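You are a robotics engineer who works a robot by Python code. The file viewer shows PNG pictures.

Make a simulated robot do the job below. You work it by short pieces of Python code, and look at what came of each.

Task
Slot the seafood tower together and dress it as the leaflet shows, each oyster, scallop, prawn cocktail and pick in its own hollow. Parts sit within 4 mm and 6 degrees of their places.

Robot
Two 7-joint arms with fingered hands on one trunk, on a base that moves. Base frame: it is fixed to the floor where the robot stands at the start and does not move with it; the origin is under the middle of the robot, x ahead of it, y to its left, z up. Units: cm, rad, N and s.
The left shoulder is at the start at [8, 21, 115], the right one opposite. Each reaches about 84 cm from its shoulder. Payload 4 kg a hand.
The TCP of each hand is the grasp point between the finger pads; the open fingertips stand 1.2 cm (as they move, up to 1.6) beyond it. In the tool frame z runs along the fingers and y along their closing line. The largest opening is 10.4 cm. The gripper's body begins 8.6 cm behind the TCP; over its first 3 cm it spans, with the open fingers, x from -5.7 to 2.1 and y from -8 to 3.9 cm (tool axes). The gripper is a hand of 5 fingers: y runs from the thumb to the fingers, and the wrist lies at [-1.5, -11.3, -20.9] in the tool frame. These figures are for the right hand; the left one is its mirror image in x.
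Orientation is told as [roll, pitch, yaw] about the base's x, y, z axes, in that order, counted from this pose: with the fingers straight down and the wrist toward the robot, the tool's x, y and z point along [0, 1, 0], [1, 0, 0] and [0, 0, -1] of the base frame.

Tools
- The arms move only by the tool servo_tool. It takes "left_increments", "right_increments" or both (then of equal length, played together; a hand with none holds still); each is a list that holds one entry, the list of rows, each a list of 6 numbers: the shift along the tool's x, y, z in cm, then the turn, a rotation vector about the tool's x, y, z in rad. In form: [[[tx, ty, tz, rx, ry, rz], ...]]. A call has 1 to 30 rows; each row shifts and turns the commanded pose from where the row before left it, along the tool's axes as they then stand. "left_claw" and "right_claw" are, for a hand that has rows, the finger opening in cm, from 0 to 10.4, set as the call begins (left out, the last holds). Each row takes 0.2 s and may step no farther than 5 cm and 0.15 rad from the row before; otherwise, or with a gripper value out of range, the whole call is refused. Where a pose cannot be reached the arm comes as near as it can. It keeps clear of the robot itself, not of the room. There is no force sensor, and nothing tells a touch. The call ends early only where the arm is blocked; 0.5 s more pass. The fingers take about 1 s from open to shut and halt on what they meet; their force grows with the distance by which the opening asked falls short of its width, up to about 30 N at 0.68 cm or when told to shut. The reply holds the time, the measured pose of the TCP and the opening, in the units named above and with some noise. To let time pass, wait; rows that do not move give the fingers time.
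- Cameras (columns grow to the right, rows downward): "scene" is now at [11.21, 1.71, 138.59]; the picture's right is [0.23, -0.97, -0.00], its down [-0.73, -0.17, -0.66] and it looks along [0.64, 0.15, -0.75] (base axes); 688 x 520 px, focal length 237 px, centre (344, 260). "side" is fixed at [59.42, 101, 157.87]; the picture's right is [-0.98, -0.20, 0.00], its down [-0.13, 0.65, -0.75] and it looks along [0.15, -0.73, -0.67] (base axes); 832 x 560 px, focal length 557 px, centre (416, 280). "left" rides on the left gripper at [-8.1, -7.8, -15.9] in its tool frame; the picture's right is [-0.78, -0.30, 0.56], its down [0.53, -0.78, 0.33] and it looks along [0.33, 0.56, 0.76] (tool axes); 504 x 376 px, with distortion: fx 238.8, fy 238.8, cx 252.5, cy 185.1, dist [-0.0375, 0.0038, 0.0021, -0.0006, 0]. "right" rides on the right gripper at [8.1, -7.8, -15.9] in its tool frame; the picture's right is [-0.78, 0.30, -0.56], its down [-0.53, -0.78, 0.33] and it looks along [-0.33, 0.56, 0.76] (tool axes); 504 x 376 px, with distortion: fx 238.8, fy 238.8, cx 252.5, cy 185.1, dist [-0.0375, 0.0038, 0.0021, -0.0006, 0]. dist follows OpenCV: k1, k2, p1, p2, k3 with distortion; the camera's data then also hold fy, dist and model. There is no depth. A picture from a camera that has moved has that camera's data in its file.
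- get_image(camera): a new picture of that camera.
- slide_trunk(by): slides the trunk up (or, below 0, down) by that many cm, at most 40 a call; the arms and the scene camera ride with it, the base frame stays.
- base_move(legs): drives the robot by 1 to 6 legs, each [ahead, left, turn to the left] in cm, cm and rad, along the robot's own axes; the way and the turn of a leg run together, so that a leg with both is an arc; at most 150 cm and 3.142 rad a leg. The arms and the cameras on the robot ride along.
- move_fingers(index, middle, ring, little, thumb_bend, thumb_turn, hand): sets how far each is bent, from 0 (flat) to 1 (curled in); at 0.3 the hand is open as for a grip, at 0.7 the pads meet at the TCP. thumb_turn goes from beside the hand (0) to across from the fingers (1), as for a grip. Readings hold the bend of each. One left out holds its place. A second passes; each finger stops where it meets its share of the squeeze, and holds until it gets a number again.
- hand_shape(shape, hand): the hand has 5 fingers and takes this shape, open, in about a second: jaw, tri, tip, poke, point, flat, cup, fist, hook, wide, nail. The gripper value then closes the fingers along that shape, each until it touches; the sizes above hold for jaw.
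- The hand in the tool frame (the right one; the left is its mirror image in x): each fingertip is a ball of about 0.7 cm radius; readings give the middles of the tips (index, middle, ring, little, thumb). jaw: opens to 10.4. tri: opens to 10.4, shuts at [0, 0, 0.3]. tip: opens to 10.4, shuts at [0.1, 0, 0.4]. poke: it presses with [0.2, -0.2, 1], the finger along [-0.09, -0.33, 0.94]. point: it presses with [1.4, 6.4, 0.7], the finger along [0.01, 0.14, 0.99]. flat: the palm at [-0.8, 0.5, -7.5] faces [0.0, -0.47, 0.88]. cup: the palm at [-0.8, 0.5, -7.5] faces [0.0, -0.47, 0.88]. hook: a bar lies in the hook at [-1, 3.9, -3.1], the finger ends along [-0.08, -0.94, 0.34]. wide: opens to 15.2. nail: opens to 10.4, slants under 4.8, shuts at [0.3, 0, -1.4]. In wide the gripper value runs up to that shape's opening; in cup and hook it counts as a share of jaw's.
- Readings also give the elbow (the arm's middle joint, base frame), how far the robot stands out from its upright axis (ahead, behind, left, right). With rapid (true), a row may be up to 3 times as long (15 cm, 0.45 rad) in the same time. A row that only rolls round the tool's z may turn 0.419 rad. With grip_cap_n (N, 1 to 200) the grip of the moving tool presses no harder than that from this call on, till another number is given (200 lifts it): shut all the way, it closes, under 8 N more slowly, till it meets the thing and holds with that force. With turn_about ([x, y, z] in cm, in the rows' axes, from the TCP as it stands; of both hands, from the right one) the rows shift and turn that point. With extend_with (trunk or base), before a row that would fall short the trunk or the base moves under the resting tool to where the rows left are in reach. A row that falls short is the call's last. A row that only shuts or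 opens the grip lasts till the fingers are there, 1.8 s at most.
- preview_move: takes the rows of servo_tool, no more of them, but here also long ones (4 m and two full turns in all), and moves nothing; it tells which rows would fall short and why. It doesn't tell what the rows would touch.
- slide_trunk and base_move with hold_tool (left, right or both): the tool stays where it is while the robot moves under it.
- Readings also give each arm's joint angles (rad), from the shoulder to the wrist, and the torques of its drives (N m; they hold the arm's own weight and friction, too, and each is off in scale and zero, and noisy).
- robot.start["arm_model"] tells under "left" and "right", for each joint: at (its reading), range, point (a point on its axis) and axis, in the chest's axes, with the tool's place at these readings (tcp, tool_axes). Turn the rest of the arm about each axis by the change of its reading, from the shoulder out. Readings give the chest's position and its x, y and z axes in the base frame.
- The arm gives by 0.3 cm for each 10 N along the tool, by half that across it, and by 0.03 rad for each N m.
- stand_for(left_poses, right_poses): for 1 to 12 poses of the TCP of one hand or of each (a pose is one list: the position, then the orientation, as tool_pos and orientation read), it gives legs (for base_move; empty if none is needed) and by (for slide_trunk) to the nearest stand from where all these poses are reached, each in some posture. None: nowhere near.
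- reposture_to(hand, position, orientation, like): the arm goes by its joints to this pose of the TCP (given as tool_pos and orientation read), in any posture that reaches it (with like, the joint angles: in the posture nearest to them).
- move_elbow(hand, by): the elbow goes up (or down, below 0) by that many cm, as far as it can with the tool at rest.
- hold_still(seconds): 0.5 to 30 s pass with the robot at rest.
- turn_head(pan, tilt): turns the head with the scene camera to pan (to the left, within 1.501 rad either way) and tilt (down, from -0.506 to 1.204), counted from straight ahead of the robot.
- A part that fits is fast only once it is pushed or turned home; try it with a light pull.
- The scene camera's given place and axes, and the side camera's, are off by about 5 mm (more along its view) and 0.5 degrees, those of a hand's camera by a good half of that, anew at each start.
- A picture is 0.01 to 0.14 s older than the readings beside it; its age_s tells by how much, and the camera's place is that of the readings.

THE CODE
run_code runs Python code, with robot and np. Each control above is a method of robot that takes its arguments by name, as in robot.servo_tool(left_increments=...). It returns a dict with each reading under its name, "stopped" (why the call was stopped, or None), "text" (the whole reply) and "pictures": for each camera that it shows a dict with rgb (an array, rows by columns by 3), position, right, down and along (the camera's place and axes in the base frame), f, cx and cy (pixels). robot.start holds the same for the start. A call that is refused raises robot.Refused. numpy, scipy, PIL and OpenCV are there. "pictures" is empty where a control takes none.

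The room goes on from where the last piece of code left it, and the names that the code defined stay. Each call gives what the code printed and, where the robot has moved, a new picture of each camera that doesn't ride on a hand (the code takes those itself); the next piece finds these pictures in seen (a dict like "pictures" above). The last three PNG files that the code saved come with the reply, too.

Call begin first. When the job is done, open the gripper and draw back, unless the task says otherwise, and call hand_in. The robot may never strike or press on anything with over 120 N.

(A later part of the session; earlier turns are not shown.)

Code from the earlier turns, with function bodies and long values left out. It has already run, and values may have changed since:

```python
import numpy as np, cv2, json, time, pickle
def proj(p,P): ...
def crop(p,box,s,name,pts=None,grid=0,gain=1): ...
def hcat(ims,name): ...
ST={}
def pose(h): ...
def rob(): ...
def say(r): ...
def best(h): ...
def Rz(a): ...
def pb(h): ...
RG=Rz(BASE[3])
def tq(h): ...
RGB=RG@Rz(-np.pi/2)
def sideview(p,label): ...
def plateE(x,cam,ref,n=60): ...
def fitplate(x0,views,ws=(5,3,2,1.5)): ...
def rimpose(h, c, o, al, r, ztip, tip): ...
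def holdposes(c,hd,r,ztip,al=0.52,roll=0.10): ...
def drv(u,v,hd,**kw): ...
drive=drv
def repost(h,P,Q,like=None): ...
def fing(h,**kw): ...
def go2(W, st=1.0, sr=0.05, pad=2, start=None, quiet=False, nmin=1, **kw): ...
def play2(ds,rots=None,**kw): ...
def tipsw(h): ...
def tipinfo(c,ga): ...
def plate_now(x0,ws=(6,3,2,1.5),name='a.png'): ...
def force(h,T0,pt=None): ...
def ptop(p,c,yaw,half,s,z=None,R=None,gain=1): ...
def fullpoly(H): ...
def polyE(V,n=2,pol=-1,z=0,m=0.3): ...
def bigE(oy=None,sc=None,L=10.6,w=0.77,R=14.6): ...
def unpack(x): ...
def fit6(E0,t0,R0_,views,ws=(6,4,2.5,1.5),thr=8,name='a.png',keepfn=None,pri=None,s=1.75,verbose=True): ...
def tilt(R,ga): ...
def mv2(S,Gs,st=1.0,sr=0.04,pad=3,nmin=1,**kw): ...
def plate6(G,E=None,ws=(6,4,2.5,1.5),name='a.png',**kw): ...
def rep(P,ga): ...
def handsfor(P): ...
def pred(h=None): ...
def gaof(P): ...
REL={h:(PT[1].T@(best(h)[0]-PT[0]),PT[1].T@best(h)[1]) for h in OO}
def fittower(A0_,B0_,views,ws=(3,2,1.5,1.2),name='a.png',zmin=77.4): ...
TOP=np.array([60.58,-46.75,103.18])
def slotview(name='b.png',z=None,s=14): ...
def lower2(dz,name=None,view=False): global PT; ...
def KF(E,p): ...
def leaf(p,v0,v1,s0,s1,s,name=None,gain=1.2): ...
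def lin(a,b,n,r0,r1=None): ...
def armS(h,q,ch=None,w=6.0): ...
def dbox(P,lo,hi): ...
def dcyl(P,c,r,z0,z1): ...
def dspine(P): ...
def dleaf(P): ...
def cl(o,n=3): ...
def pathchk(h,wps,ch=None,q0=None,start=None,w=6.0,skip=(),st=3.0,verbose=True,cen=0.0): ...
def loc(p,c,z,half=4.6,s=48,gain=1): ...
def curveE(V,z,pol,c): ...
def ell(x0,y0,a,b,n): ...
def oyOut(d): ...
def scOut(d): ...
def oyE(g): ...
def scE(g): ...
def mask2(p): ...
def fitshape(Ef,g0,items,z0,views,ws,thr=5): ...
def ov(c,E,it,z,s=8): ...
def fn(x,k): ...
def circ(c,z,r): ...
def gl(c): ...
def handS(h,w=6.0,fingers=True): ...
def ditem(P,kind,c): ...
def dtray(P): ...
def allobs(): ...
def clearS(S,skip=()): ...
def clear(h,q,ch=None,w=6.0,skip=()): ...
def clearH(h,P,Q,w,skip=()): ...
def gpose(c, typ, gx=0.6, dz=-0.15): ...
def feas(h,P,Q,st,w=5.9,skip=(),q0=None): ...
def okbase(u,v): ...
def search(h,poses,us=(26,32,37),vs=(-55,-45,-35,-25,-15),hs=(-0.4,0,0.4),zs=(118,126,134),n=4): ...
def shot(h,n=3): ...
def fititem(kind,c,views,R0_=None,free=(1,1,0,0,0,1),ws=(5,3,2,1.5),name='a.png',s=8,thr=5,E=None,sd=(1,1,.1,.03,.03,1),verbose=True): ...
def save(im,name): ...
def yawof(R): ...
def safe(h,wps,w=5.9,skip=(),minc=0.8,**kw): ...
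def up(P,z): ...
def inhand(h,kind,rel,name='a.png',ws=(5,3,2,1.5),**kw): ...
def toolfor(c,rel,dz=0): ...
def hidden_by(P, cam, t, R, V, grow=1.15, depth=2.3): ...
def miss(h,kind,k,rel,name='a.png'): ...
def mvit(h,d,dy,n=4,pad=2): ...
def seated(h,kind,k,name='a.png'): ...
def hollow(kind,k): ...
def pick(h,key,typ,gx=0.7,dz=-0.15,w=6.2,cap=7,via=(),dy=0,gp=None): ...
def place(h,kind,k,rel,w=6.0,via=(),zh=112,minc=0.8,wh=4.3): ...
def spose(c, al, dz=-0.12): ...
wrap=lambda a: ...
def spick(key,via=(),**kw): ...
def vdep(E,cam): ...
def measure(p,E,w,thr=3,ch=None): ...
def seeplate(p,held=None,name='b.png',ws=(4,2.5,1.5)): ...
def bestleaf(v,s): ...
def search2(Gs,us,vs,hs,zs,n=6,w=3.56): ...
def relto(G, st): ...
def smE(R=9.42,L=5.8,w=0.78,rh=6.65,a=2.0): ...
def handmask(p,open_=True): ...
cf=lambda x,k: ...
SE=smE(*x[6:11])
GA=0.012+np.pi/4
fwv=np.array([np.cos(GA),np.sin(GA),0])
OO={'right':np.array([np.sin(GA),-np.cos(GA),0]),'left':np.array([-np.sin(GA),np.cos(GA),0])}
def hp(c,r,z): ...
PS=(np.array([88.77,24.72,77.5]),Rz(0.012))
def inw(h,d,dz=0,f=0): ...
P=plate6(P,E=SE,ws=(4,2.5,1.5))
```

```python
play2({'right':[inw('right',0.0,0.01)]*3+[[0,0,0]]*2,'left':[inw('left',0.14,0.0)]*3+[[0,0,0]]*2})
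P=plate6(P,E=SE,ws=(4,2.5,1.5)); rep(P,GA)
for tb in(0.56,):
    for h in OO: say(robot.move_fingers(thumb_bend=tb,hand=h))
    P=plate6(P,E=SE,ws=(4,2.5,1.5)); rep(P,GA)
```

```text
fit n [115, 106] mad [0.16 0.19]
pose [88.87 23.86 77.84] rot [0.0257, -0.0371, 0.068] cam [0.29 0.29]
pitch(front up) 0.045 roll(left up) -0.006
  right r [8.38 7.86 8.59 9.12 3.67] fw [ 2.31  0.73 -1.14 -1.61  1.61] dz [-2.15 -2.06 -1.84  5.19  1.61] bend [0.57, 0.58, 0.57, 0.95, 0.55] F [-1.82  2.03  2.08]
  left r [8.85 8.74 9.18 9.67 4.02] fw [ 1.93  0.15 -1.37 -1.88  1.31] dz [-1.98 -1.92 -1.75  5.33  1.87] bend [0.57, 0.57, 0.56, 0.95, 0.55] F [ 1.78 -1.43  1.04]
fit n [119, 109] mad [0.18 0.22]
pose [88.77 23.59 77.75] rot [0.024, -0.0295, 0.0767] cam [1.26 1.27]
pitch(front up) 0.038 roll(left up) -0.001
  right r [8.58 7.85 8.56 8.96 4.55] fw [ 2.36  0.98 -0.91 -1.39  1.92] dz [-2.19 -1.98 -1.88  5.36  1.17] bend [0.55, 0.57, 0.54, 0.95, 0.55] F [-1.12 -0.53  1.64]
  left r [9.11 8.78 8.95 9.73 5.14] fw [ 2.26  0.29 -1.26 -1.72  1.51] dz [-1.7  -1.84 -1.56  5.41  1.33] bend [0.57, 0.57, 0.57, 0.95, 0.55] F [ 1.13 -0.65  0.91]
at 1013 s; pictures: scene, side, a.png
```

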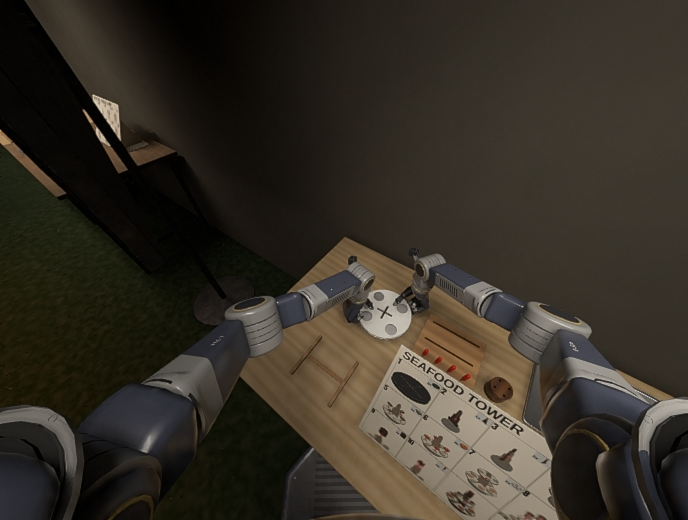

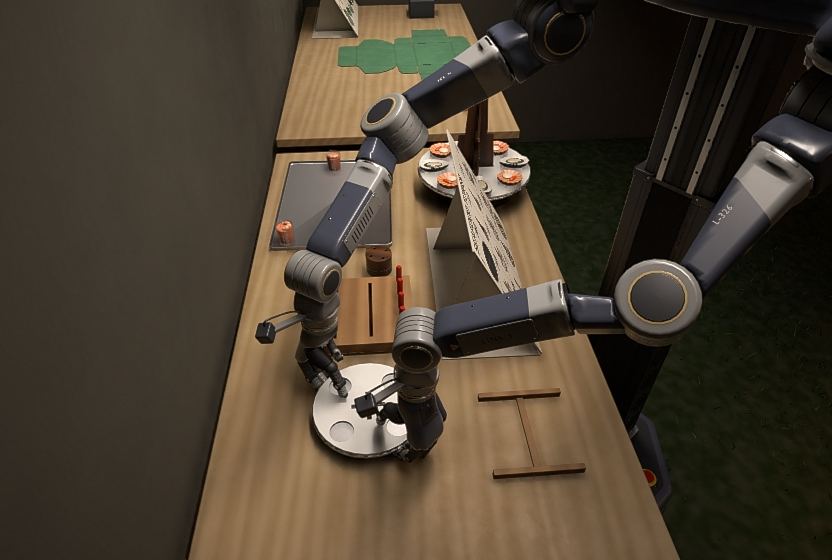

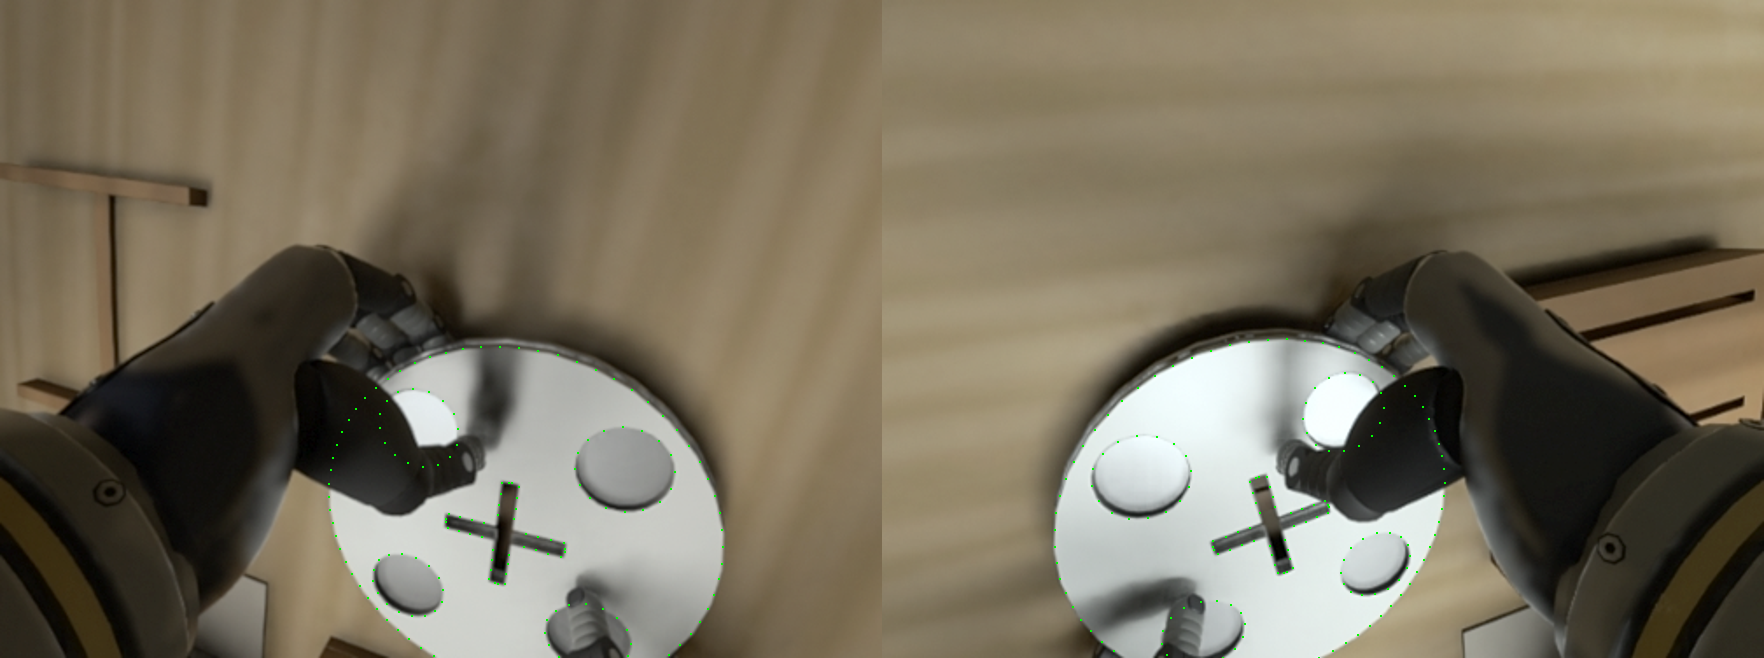

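```python
for h in OO: say(robot.move_fingers(thumb_bend=0.635,hand=h))
P=plate6(P,E=SE,ws=(6,4,2.5,1.5)); rep(P,GA)
for h in OO: print(ST[h+'_fingertips'])
```

```text
fit n [116, 109] mad [0.17 0.22]
pose [88.54 23.63 77.77] rot [0.0023, -0.0289, 0.1017] cam [0.75 0.74]
pitch(front up) 0.024 roll(left up) -0.017
  right r [8.41 8.   8.27 9.18 5.21] fw [ 2.62  1.1  -0.74 -1.38  2.04] dz [-2.11 -2.09 -1.76  5.15  0.57] bend [0.57, 0.58, 0.58, 0.95, 0.64] F [-0.15  0.84  2.13]
  left r [8.93 8.68 9.16 9.42 5.49] fw [ 2.27  0.65 -0.9  -1.54  1.68] dz [-1.86 -1.77 -1.74  5.48  0.79] bend [0.55, 0.57, 0.53, 0.95, 0.65] F [-0.55 -1.51  1.1 ]
[[0.62, 2.37, 0.44], [-0.9, 2.3, 0.46], [-2.74, 2.33, 0.0], [-3.34, -1.32, -5.93], [0.06, -1.8, 0.33]]
[[-0.4, 2.58, 0.46], [1.21, 2.52, 0.36], [2.77, 2.85, 0.05], [3.29, -1.3, -5.87], [0.13, -1.74, 0.35]]
at 1016 s; pictures: scene, side, a.png
```

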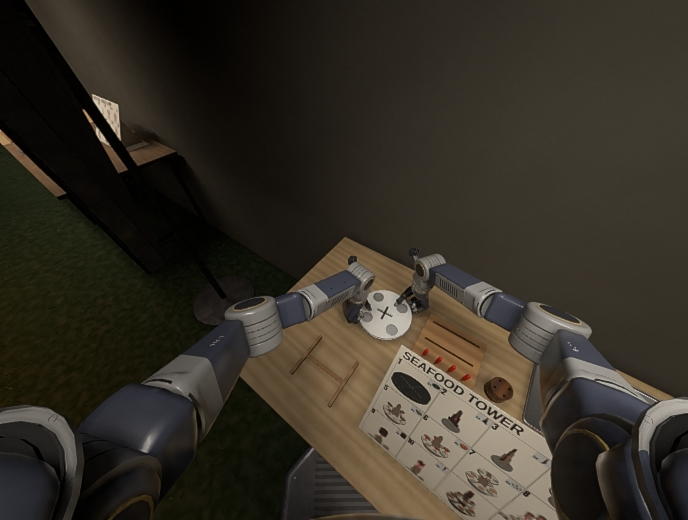

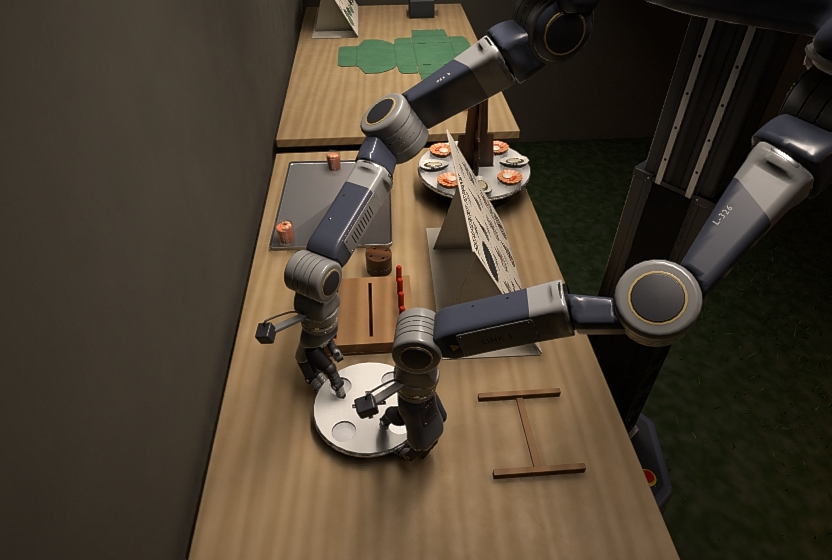

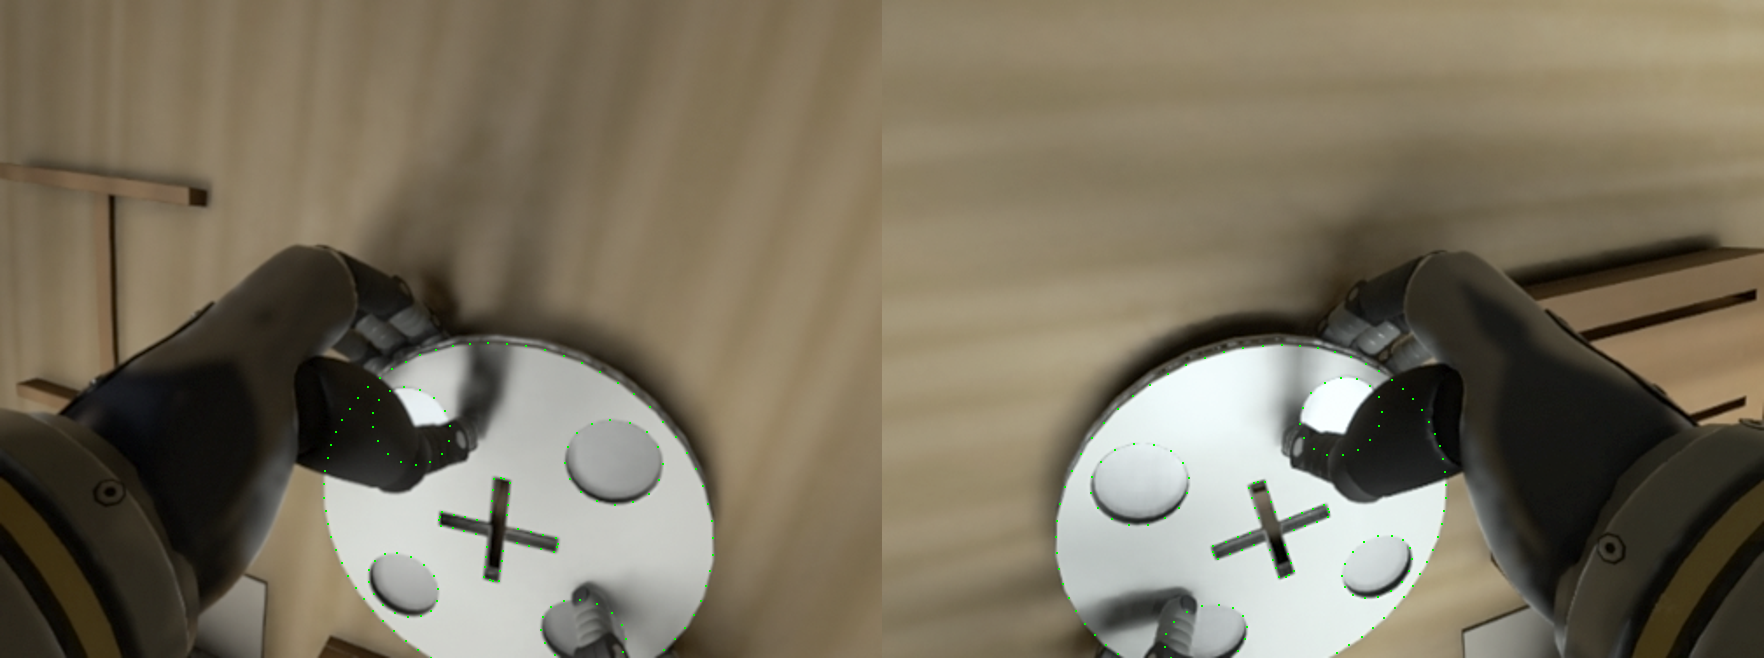

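```python
say(robot.move_fingers(thumb_bend=0.665,hand='left')); say(robot.move_fingers(thumb_bend=0.655,hand='right'))
P=plate6(P,E=SE,ws=(6,4,2.5,1.5),name=None); rep(P,GA)
play2({h:[[0,0,0.25]]*4+[[0,0,0]]*2 for h in OO})
P=plate6((P[0]+[0,0,1],P[1]),E=SE,ws=(6,4,2.5,1.5),name=None); rep(P,GA)
say(robot.hold_still(seconds=4))
P=plate6(P,E=SE,ws=(6,4,2.5,1.5)); rep(P,GA)
```

```text
fit n [113, 110] mad [0.16 0.22]
pose [88.52 23.4  77.66] rot [0.0062, -0.0285, 0.0967] cam [0.47 0.46]
pitch(front up) 0.026 roll(left up) -0.014
  right r [8.47 8.01 8.41 9.1  5.35] fw [ 2.54  1.21 -0.67 -1.27  2.13] dz [-2.12 -1.98 -1.82  5.27  0.76] bend [0.55, 0.58, 0.56, 0.95, 0.6] F [-3.66  0.96  3.49]
  left r [9.12 8.87 9.26 9.62 5.99] fw [ 2.37  0.78 -0.72 -1.4   1.89] dz [-1.88 -1.72 -1.71  5.53  0.57] bend [0.55, 0.56, 0.54, 0.95, 0.68] F [ 0.29 -0.27 -0.36]
fit n [116, 106] mad [0.16 0.21]
pose [88.58 23.41 78.73] rot [-0.0343, 0.0198, 0.1047] cam [0.82 0.82]
pitch(front up) -0.037 roll(left up) -0.014
  right r [8.64 7.95 8.35 9.1  5.45] fw [ 2.72  1.29 -0.59 -1.61  2.37] dz [-2.26 -2.03 -1.94  5.1   0.47] bend [0.53, 0.58, 0.56, 0.95, 0.67] F [-2.08  1.34  2.97]
  left r [9.19 8.93 9.08 9.74 6.09] fw [ 2.43  0.83 -0.78 -1.8   1.93] dz [-1.89 -1.82 -1.52  5.27  0.55] bend [0.54, 0.56, 0.58, 0.95, 0.64] F [ 1.77 -1.22  2.73]
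fit n [116, 107] mad [0.17 0.23]
pose [88.57 23.39 78.73] rot [-0.0312, 0.0176, 0.1047] cam [0.81 0.82]
pitch(front up) -0.033 roll(left up) -0.013
  right r [8.63 7.93 8.32 9.07 5.35] fw [ 2.74  1.31 -0.57 -1.57  2.36] dz [-2.25 -2.02 -1.92  5.12  0.5 ] bend [0.53, 0.57, 0.56, 0.95, 0.66] F [-2.17  1.6   1.78]
  left r [9.18 8.91 9.06 9.73 6.08] fw [ 2.43  0.83 -0.78 -1.78  1.94] dz [-1.91 -1.84 -1.53  5.26  0.54] bend [0.54, 0.56, 0.58, 0.95, 0.64] F [ 1.24 -1.11  3.5 ]
at 1024 s; pictures: scene, side, a.png
```

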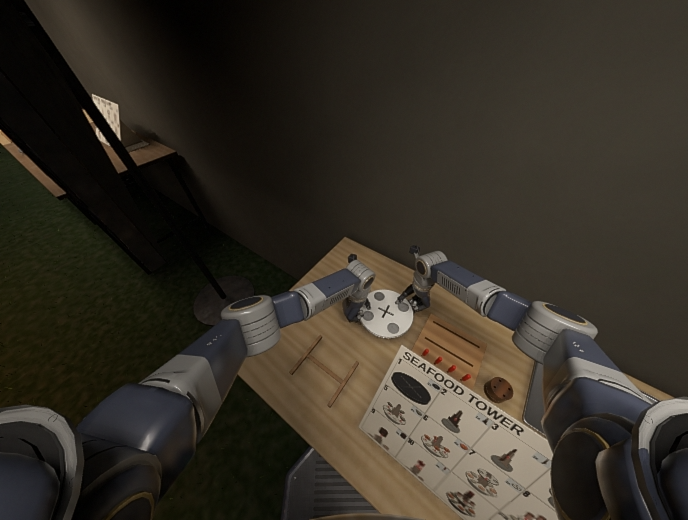

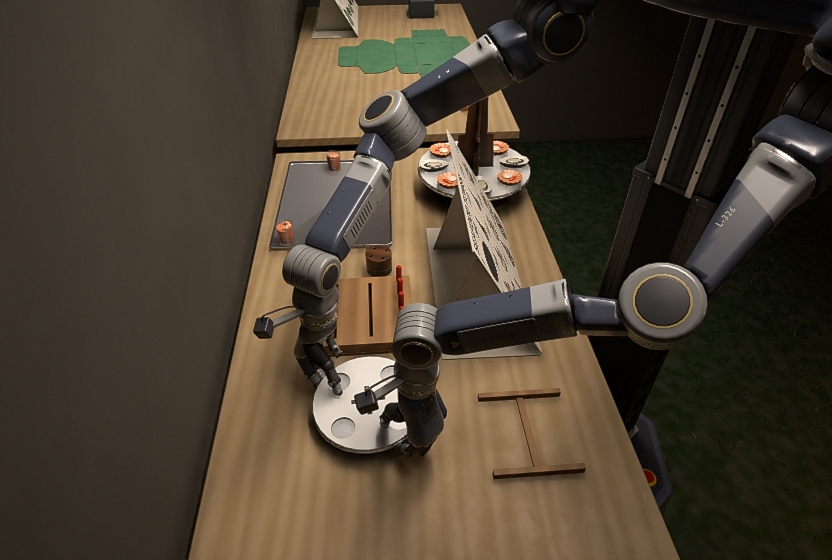

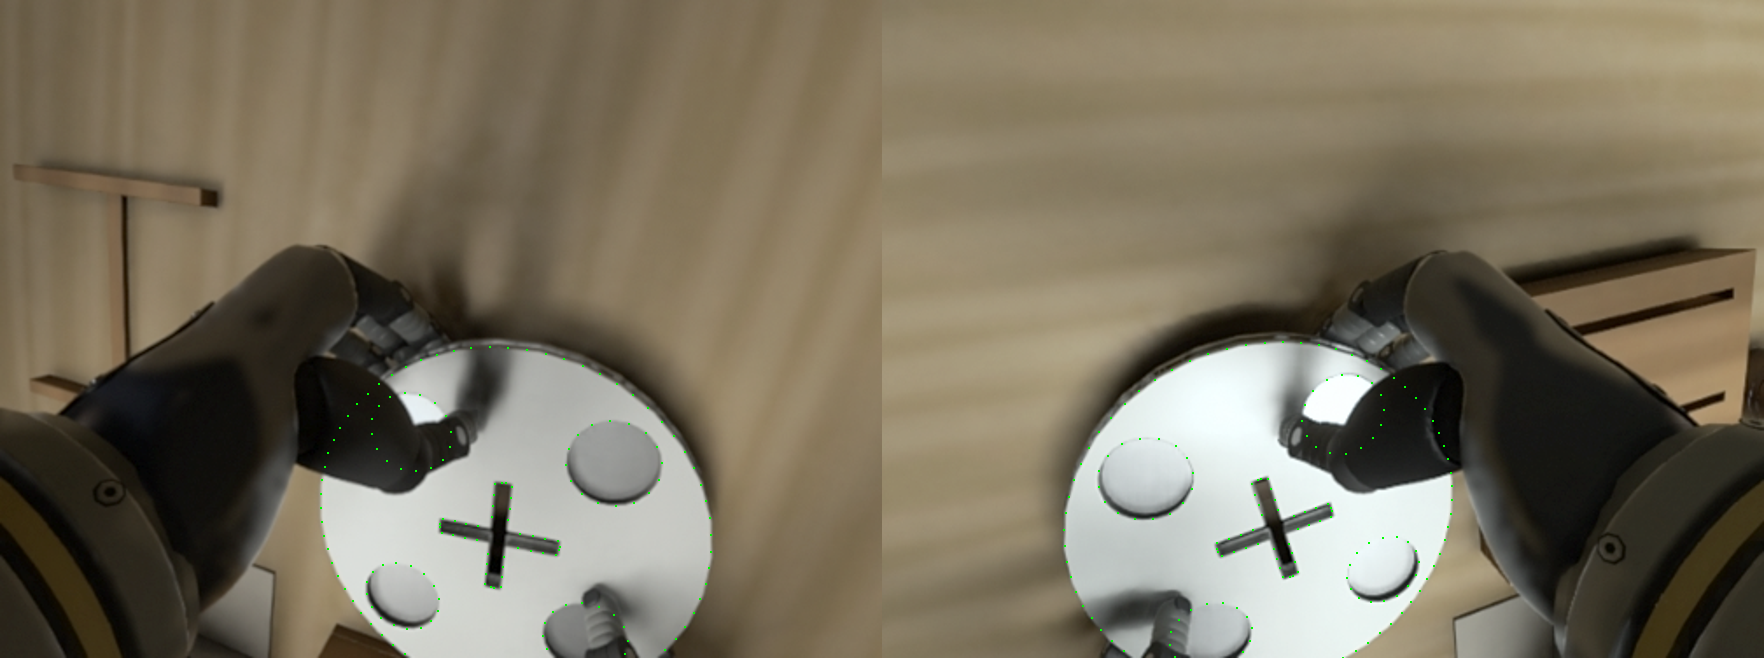

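```python
GOFF=GA-yawof(P[1])
def setrel(P):
    global REL
    REL={}
    for h in OO:
        t,R=best(h); REL[h]=((P[0]-t)@R*-1@(R.T@P[1]),P[1].T@R)
def setrel(P):
    global REL
    REL={}
    for h in OO:
        t,R=best(h); REL[h]=(P[1].T@(t-P[0]),P[1].T@R)
setrel(P); print(pred()[0],P[0])
mv2(P,[(P[0]+[0,0,2],Rz(yawof(P[1])))],st=0.4,sr=0.01)
P=plate6(pred(),E=SE,name=None); rep(P,GA); setrel(P)
play2({h:[list(fwv*0.5)]*3+[list(-fwv*0.5)]*3+[[0,0,0]]*2 for h in OO})
P=plate6(pred(),E=SE); rep(P,GA)
```

```text
[88.57 23.39 78.73] [88.57 23.39 78.73]
fit n [115, 102] mad [0.16 0.17]
pose [88.53 23.47 80.7 ] rot [0.0036, 0.0115, 0.1028] cam [0.53 0.49]
pitch(front up) -0.007 roll(left up) 0.010
  right r [8.67 7.97 8.35 9.03 5.35] fw [ 2.76  1.33 -0.55 -1.61  2.35] dz [-2.16 -1.94 -1.86  5.18  0.55] bend [0.53, 0.57, 0.56, 0.95, 0.66] F [-1.87  1.16  2.79]
  left r [9.14 8.88 9.04 9.77 6.07] fw [ 2.44  0.84 -0.77 -1.78  1.94] dz [-1.99 -1.92 -1.62  5.17  0.49] bend [0.54, 0.56, 0.58, 0.95, 0.64] F [ 1.12 -0.89  3.67]
fit n [119, 106] mad [0.15 0.2 ]
pose [88.56 23.44 80.77] rot [0.0013, 0.013, 0.112] cam [0.29 0.39]
pitch(front up) -0.009 roll(left up) 0.009
  right r [8.67 7.95 8.31 8.97 5.36] fw [ 2.87  1.44 -0.44 -1.52  2.46] dz [-2.14 -1.93 -1.85  5.19  0.56] bend [0.53, 0.57, 0.56, 0.95, 0.66] F [-2.22  2.43  1.74]
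  left r [9.08 8.84 9.01 9.75 6.  ] fw [ 2.35  0.75 -0.86 -1.9   1.84] dz [-1.98 -1.92 -1.62  5.16  0.49] bend [0.54, 0.56, 0.58, 0.95, 0.64] F [ 1.9  -1.31  2.57]
at 1028 s; pictures: scene, side, a.png
```

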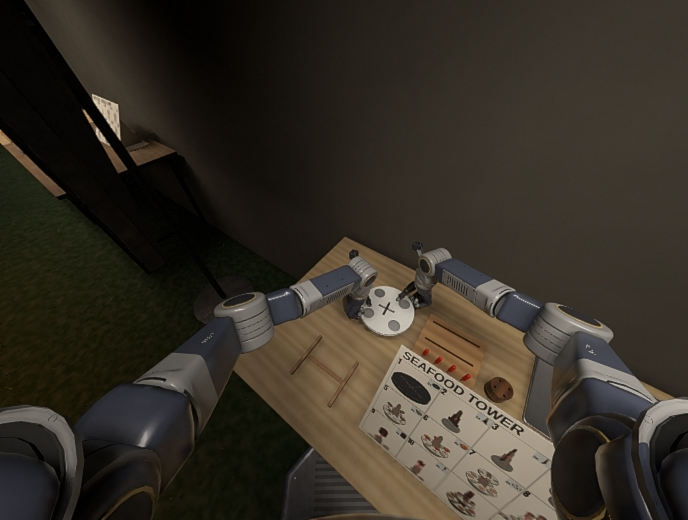

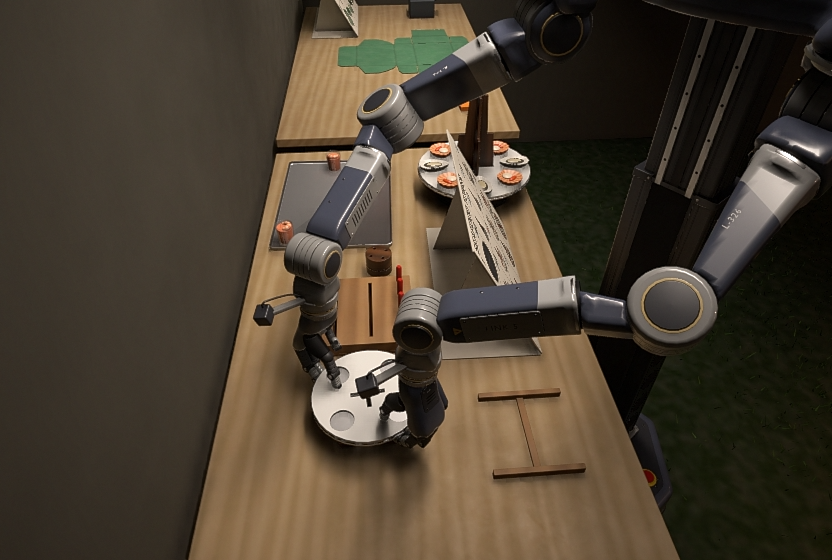

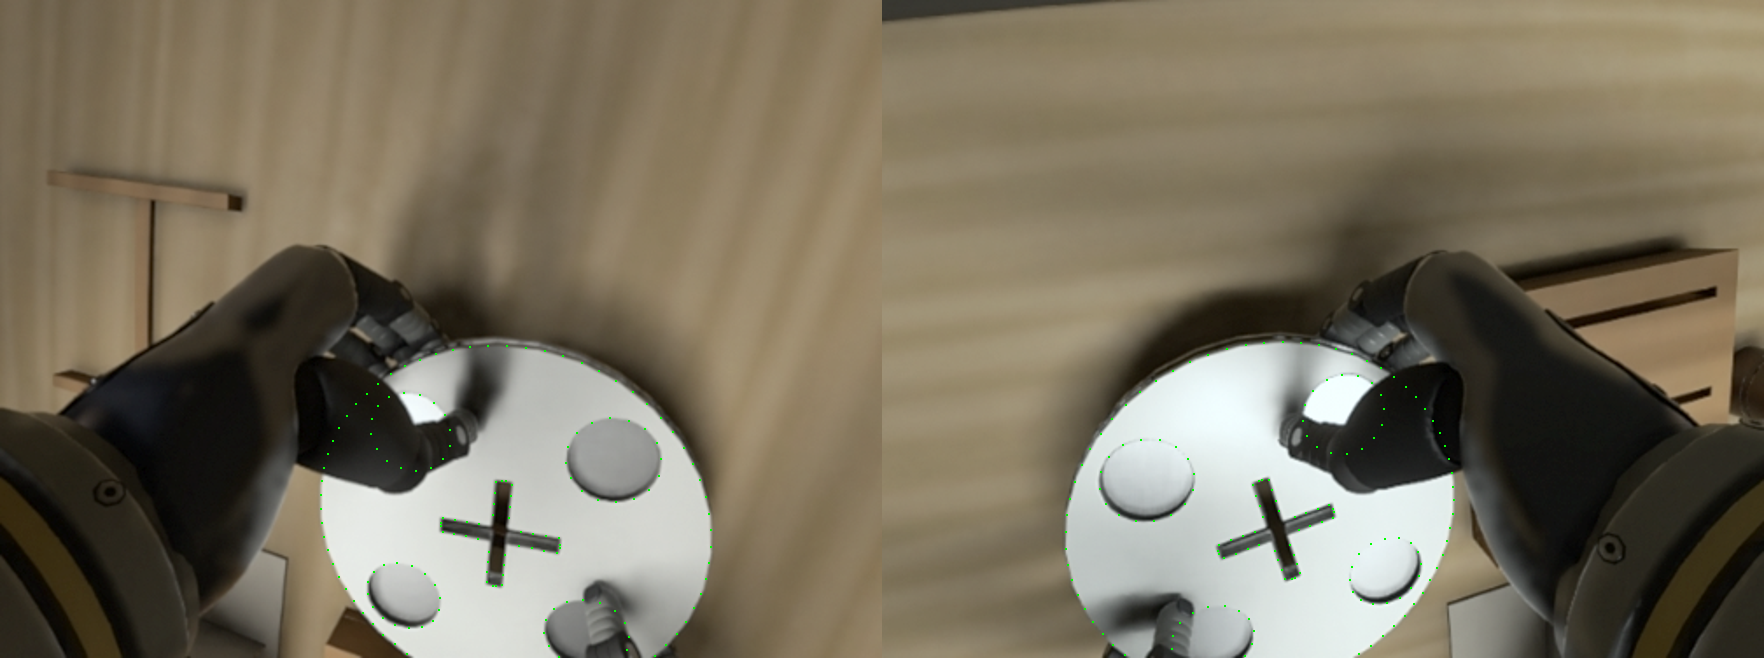

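```python
setrel(P)
say(robot.slide_trunk(by=16.0)); print(rob())
P=plate6(pred(),E=SE,name=None); rep(P,gaof(P))
for h in OO:
    t,R=pose(h); pathchk(h,[(t+[0,0,11.5],R)],w=3.56,cen=0.05)
play2({h:[[0,0,0.3],[0,0,0.6]]+[[0,0,0.8]]*6+[[0,0,0.3],[0,0,0],[0,0,0]] for h in OO})
P=plate6(pred(),E=SE); rep(P,gaof(P))
```

```text
[ 38.14   3.05   0.65 145.41]
fit n [117, 100] mad [0.17 0.22]
pose [88.55 23.38 96.66] rot [-0.0014, 0.016, 0.1061] cam [0.84 0.86]
pitch(front up) -0.013 roll(left up) 0.009
  right r [8.7  7.99 8.36 9.04 5.38] fw [ 2.8   1.38 -0.51 -1.6   2.39] dz [-2.1  -1.89 -1.82  5.22  0.61] bend [0.53, 0.57, 0.56, 0.95, 0.66] F [-2.55  0.44  4.41]
  left r [9.14 8.88 9.04 9.78 6.05] fw [ 2.43  0.83 -0.78 -1.84  1.91] dz [-2.03 -1.97 -1.68  5.1   0.44] bend [0.54, 0.56, 0.58, 0.95, 0.64] F [ 0.73 -0.71  4.73]
path err 0.00 margin 0.61 wall 11.1 rack 20.2 table 21.9 leaf 22.1 q [ 0.69  1.19 -1.53  1.17  1.2  -1.39  1.91]
path err 0.00 margin 0.35 leaf 17.8 table 22.0 rack 25.6 wall 26.0 q [-0.06  1.05 -1.16  1.    0.86 -1.56  2.66]
fit n [117, 103] mad [0.18 0.19]
pose [ 88.49  23.33 102.61] rot [0.018, -0.0177, 0.1083] cam [0.87 0.85]
pitch(front up) 0.025 roll(left up) 0.003
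  right r [8.6  7.81 8.33 9.01 5.58] fw [ 2.75  1.42 -0.5  -1.36  2.58] dz [-2.15 -1.83 -1.74  5.28  0.57] bend [0.53, 0.58, 0.56, 0.95, 0.64] F [-1.22  3.14  1.54]
  left r [9.03 8.75 9.08 9.56 6.06] fw [ 2.45  0.83 -0.78 -1.56  1.93] dz [-2.03 -1.82 -1.78  5.36  0.51] bend [0.53, 0.56, 0.55, 0.95, 0.66] F [ 1.59 -1.64  3.53]
at 1033 s; pictures: scene, side, a.png
```

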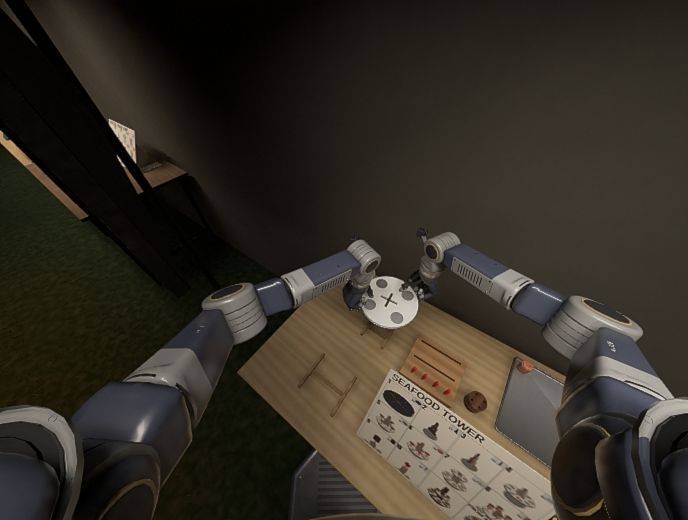

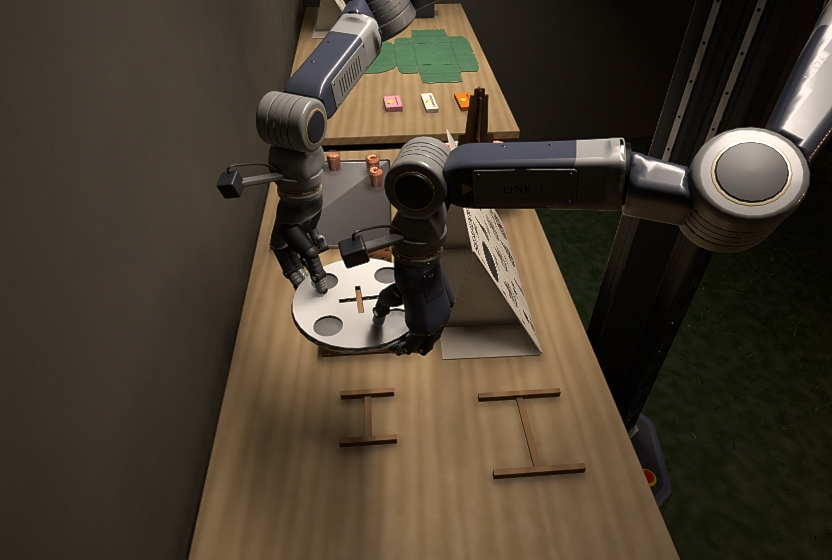

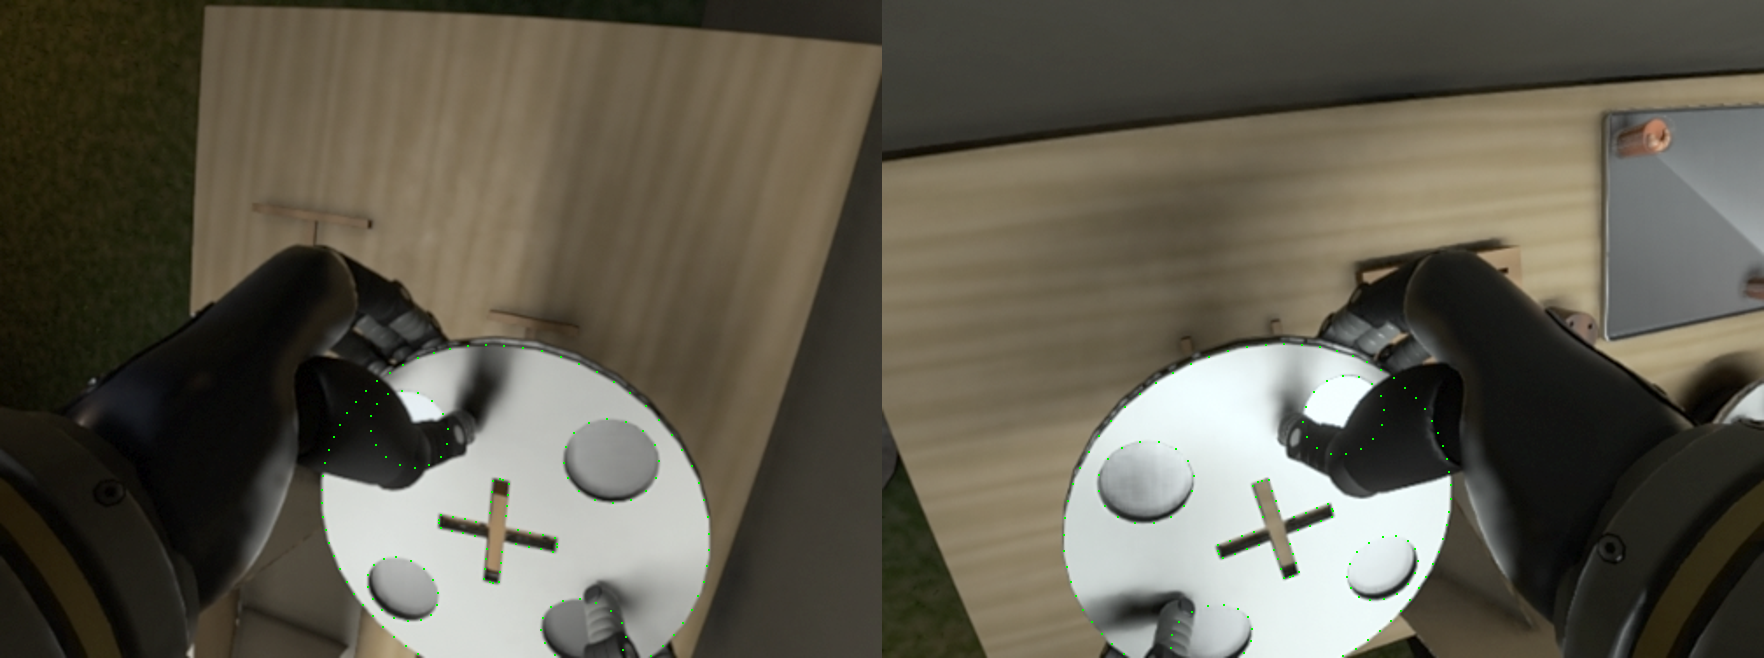

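```python
setrel(P)
mv2(P,[(P[0]+[0,0,5.6],Rz(yawof(P[1])))],st=0.7,sr=0.01)
P=plate6(pred(),E=SE); rep(P,gaof(P)); setrel(P)
x,y,a,z=rob(); relp=Rz(-a)@(P[0]-[x,y,0]); dyaw=yawof(P[1])-a; print(relp,dyaw)
hd=0.028-dyaw; st_=TOP-Rz(hd)@relp; print('stand',st_,hd)
for h in OO: print(np.array(ST[h+'_joint angles']),cl(clear(h,np.array(ST[h+'_joint angles']),w=3.56)))
```

```text
fit n [114, 104] mad [0.17 0.19]
pose [ 88.37  23.42 108.26] rot [-0.0123, 0.0069, 0.1236] cam [0.91 0.9 ]
pitch(front up) -0.013 roll(left up) -0.005
  right r [8.78 7.98 8.36 9.17 5.59] fw [ 2.8   1.47 -0.42 -1.47  2.19] dz [-2.17 -1.87 -1.69  5.18  0.56] bend [0.54, 0.58, 0.57, 0.95, 0.65] F [-0.53  1.6   4.04]
  left r [9.09 8.71 8.86 9.45 6.03] fw [ 2.57  1.01 -0.56 -1.47  1.85] dz [-2.13 -1.81 -1.74  5.33  0.51] bend [0.52, 0.56, 0.55, 0.95, 0.66] F [ 1.53 -1.08  2.51]
[ 52.4  -14.06 108.26] -0.5227358314762626
stand [  8.57 -62.19  -5.08] 0.5507358314762626
[ 0.68  1.2  -1.54  1.17  1.22 -1.41  1.92] wall 11.2 leaf 23.7 rack 27.0
[-0.05  1.1  -1.25  0.99  0.97 -1.53  2.68] leaf 20.0 wall 25.9 table 31.0
at 1035 s; pictures: scene, side, a.png
```

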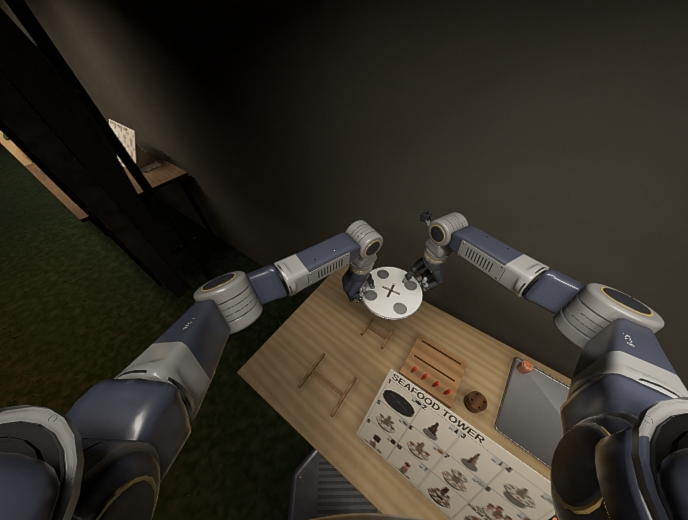

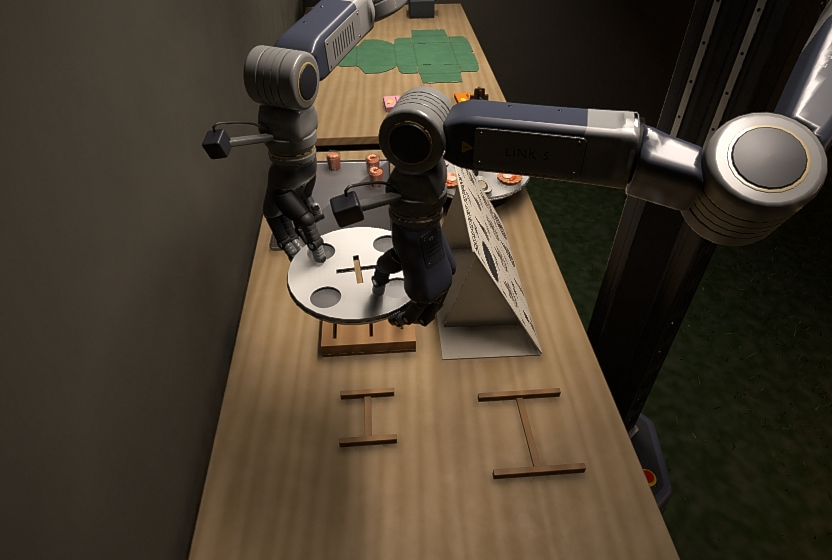

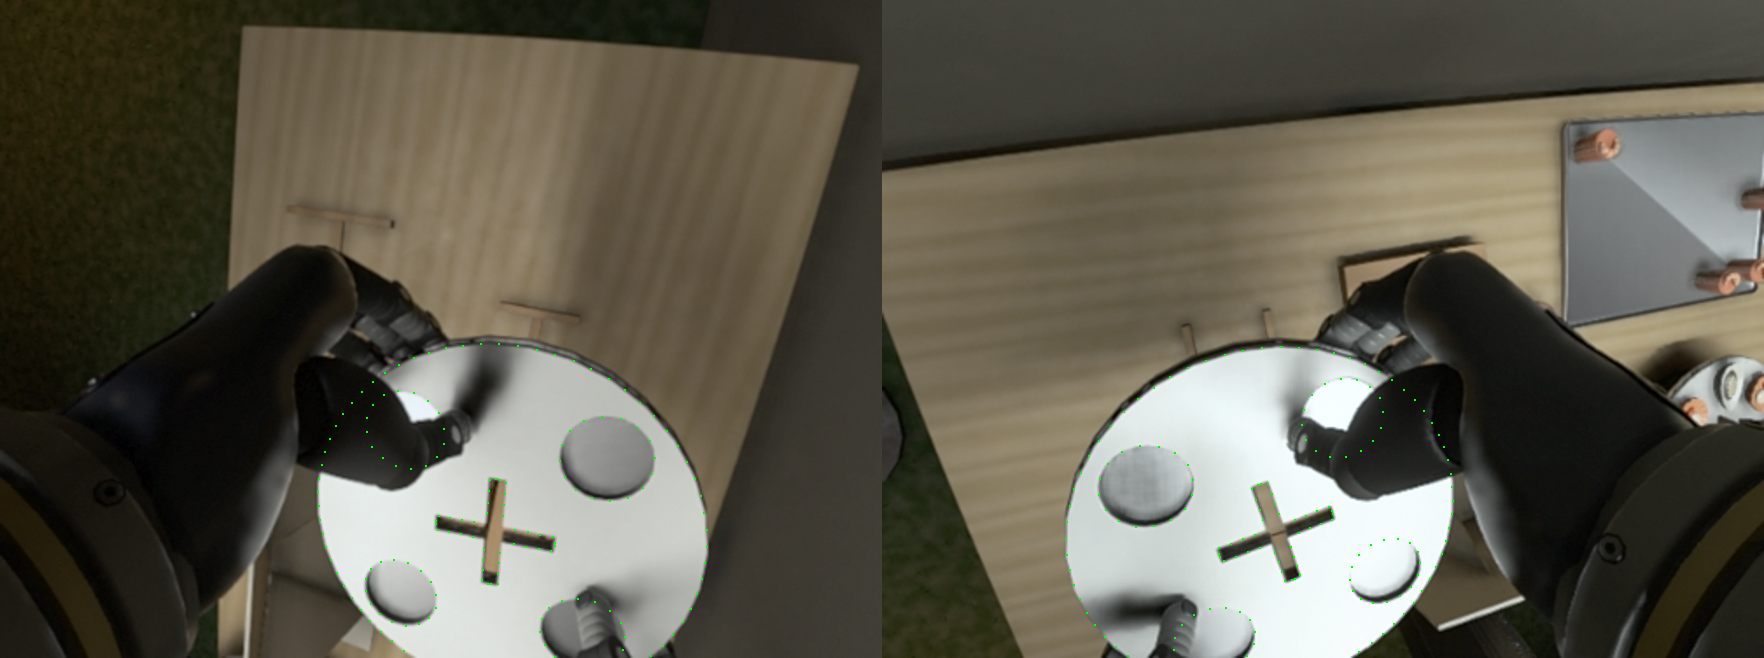

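```python
drive(14,-10,0.65)
P=plate6(pred(),E=SE,name=None); rep(P,gaof(P)); setrel(P)
if P[0][2]>107.3:
    drive(8.57-13*np.cos(0.4),-62.19-13*np.sin(0.4),0.551)
    P=plate6(pred(),E=SE); rep(P,gaof(P)); setrel(P)
```

```text
robot [ 13.87 -10.16   0.65 145.48]
fit n [114, 109] mad [0.22 0.14]
pose [ 64.17  10.28 108.31] rot [-0.0088, 0.0062, 0.126] cam [0.65 0.61]
pitch(front up) -0.010 roll(left up) -0.003
  right r [8.78 7.97 8.35 9.14 5.83] fw [ 2.79  1.46 -0.42 -1.46  2.29] dz [-2.2  -1.9  -1.71  5.16  0.62] bend [0.53, 0.58, 0.57, 0.95, 0.64] F [-0.27  2.79  1.95]
  left r [9.11 8.71 8.85 9.45 6.06] fw [ 2.65  1.09 -0.48 -1.39  1.93] dz [-2.07 -1.76 -1.69  5.39  0.57] bend [0.52, 0.56, 0.55, 0.95, 0.66] F [ 2.53 -0.76  3.61]
robot [ -3.51 -66.76   0.55 145.45]
fit n [112, 109] mad [0.21 0.18]
pose [ 48.35 -51.5  108.23] rot [-0.0064, 0.0095, 0.0267] cam [0.43 0.43]
pitch(front up) -0.011 roll(left up) 0.001
  right r [8.82 8.01 8.38 9.16 5.77] fw [ 2.81  1.48 -0.4  -1.45  2.24] dz [-2.17 -1.87 -1.69  5.19  0.59] bend [0.53, 0.58, 0.57, 0.95, 0.64] F [-0.88  0.8   4.34]
  left r [9.12 8.74 8.88 9.51 6.08] fw [ 2.63  1.07 -0.5  -1.41  1.9 ] dz [-2.1  -1.78 -1.71  5.36  0.56] bend [0.52, 0.56, 0.55, 0.95, 0.66] F [1.44 0.02 3.41]
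at 1042 s; pictures: scene, side, a.png
```

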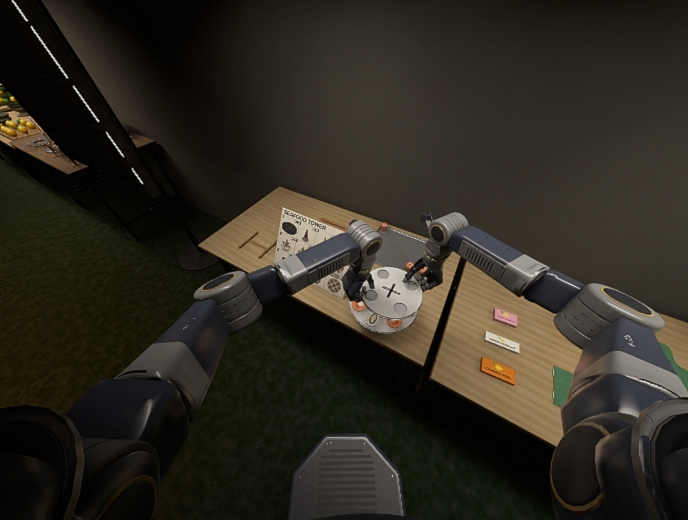

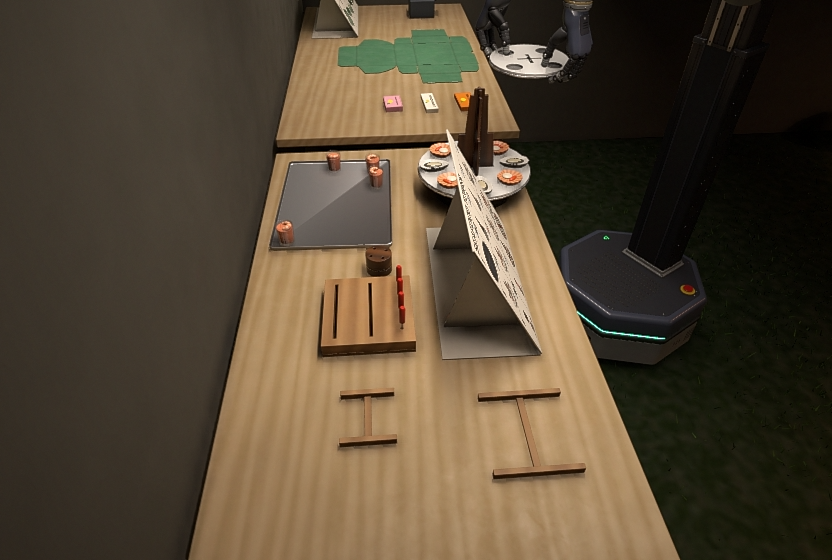

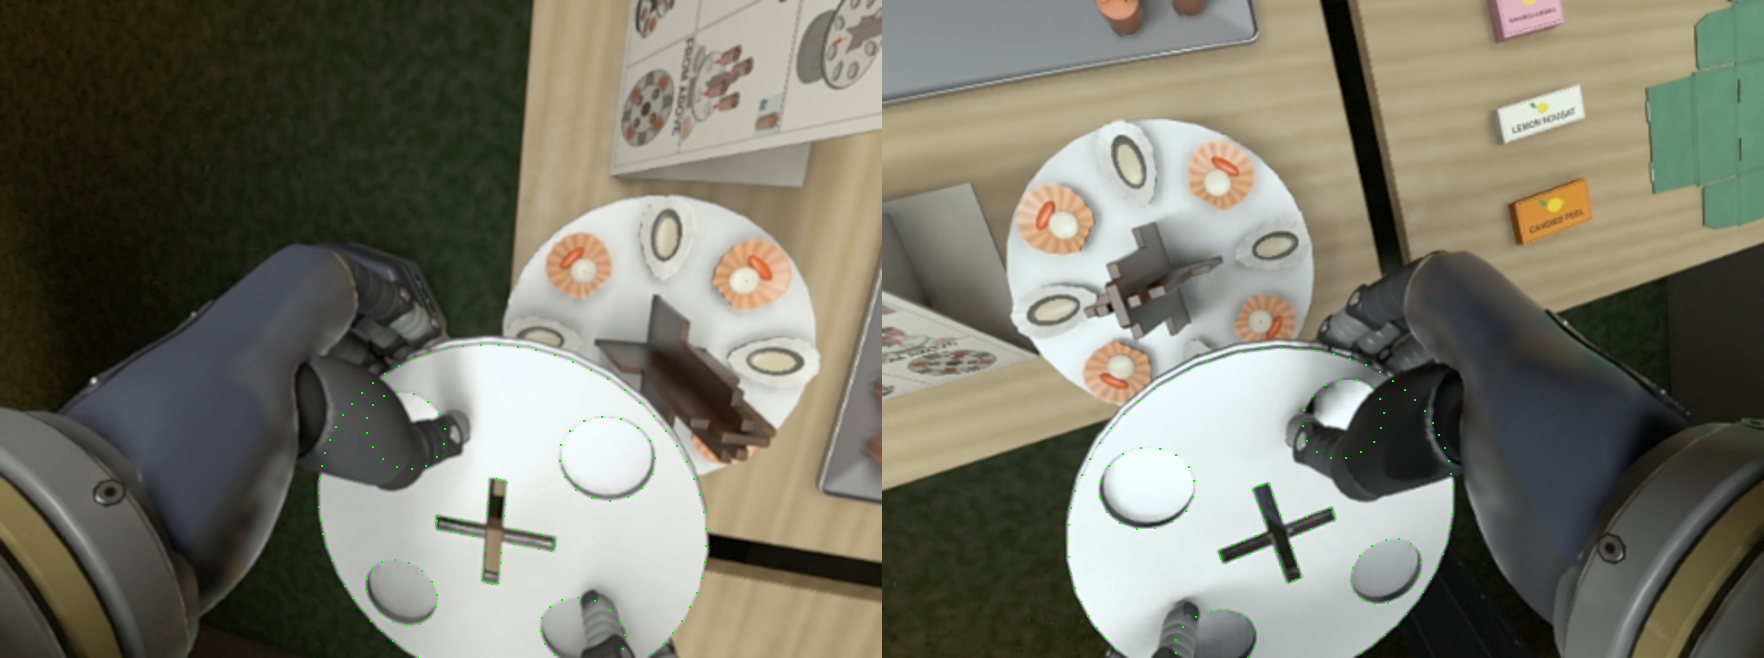

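```python
def toppts(T=None):
    T=TOP if T is None else T; pts=[]
    for R_ in(RG,RGB):
        for y in(-1.15,1.15):
            for x in(-.27,.27): pts.append(T+R_@[x,y,0])
        for y in(-2.2,2.2):
            for x in(-.27,.27): pts.append(T+R_@[x,y,-1.62])
    return np.array(pts)
ims=[]
for p,c in zip(plate6.V,fit6.cams):
    q=proj(c,TOP)[0]; ims.append(crop(p,(q[0]-36,q[1]-32,q[0]+36,q[1]+32),12,None,pts=proj(c,toppts()),gain=1.6,grid=10))
hcat(ims,'a.png'); print(RG,RGB)
```

```text
[[ 1.   -0.03  0.  ]
 [ 0.03  1.    0.  ]
 [ 0.    0.    1.  ]] [[ 0.03  1.    0.  ]
 [-1.    0.03  0.  ]
 [ 0.    0.    1.  ]]
at 1042 s; pictures: a.png
```

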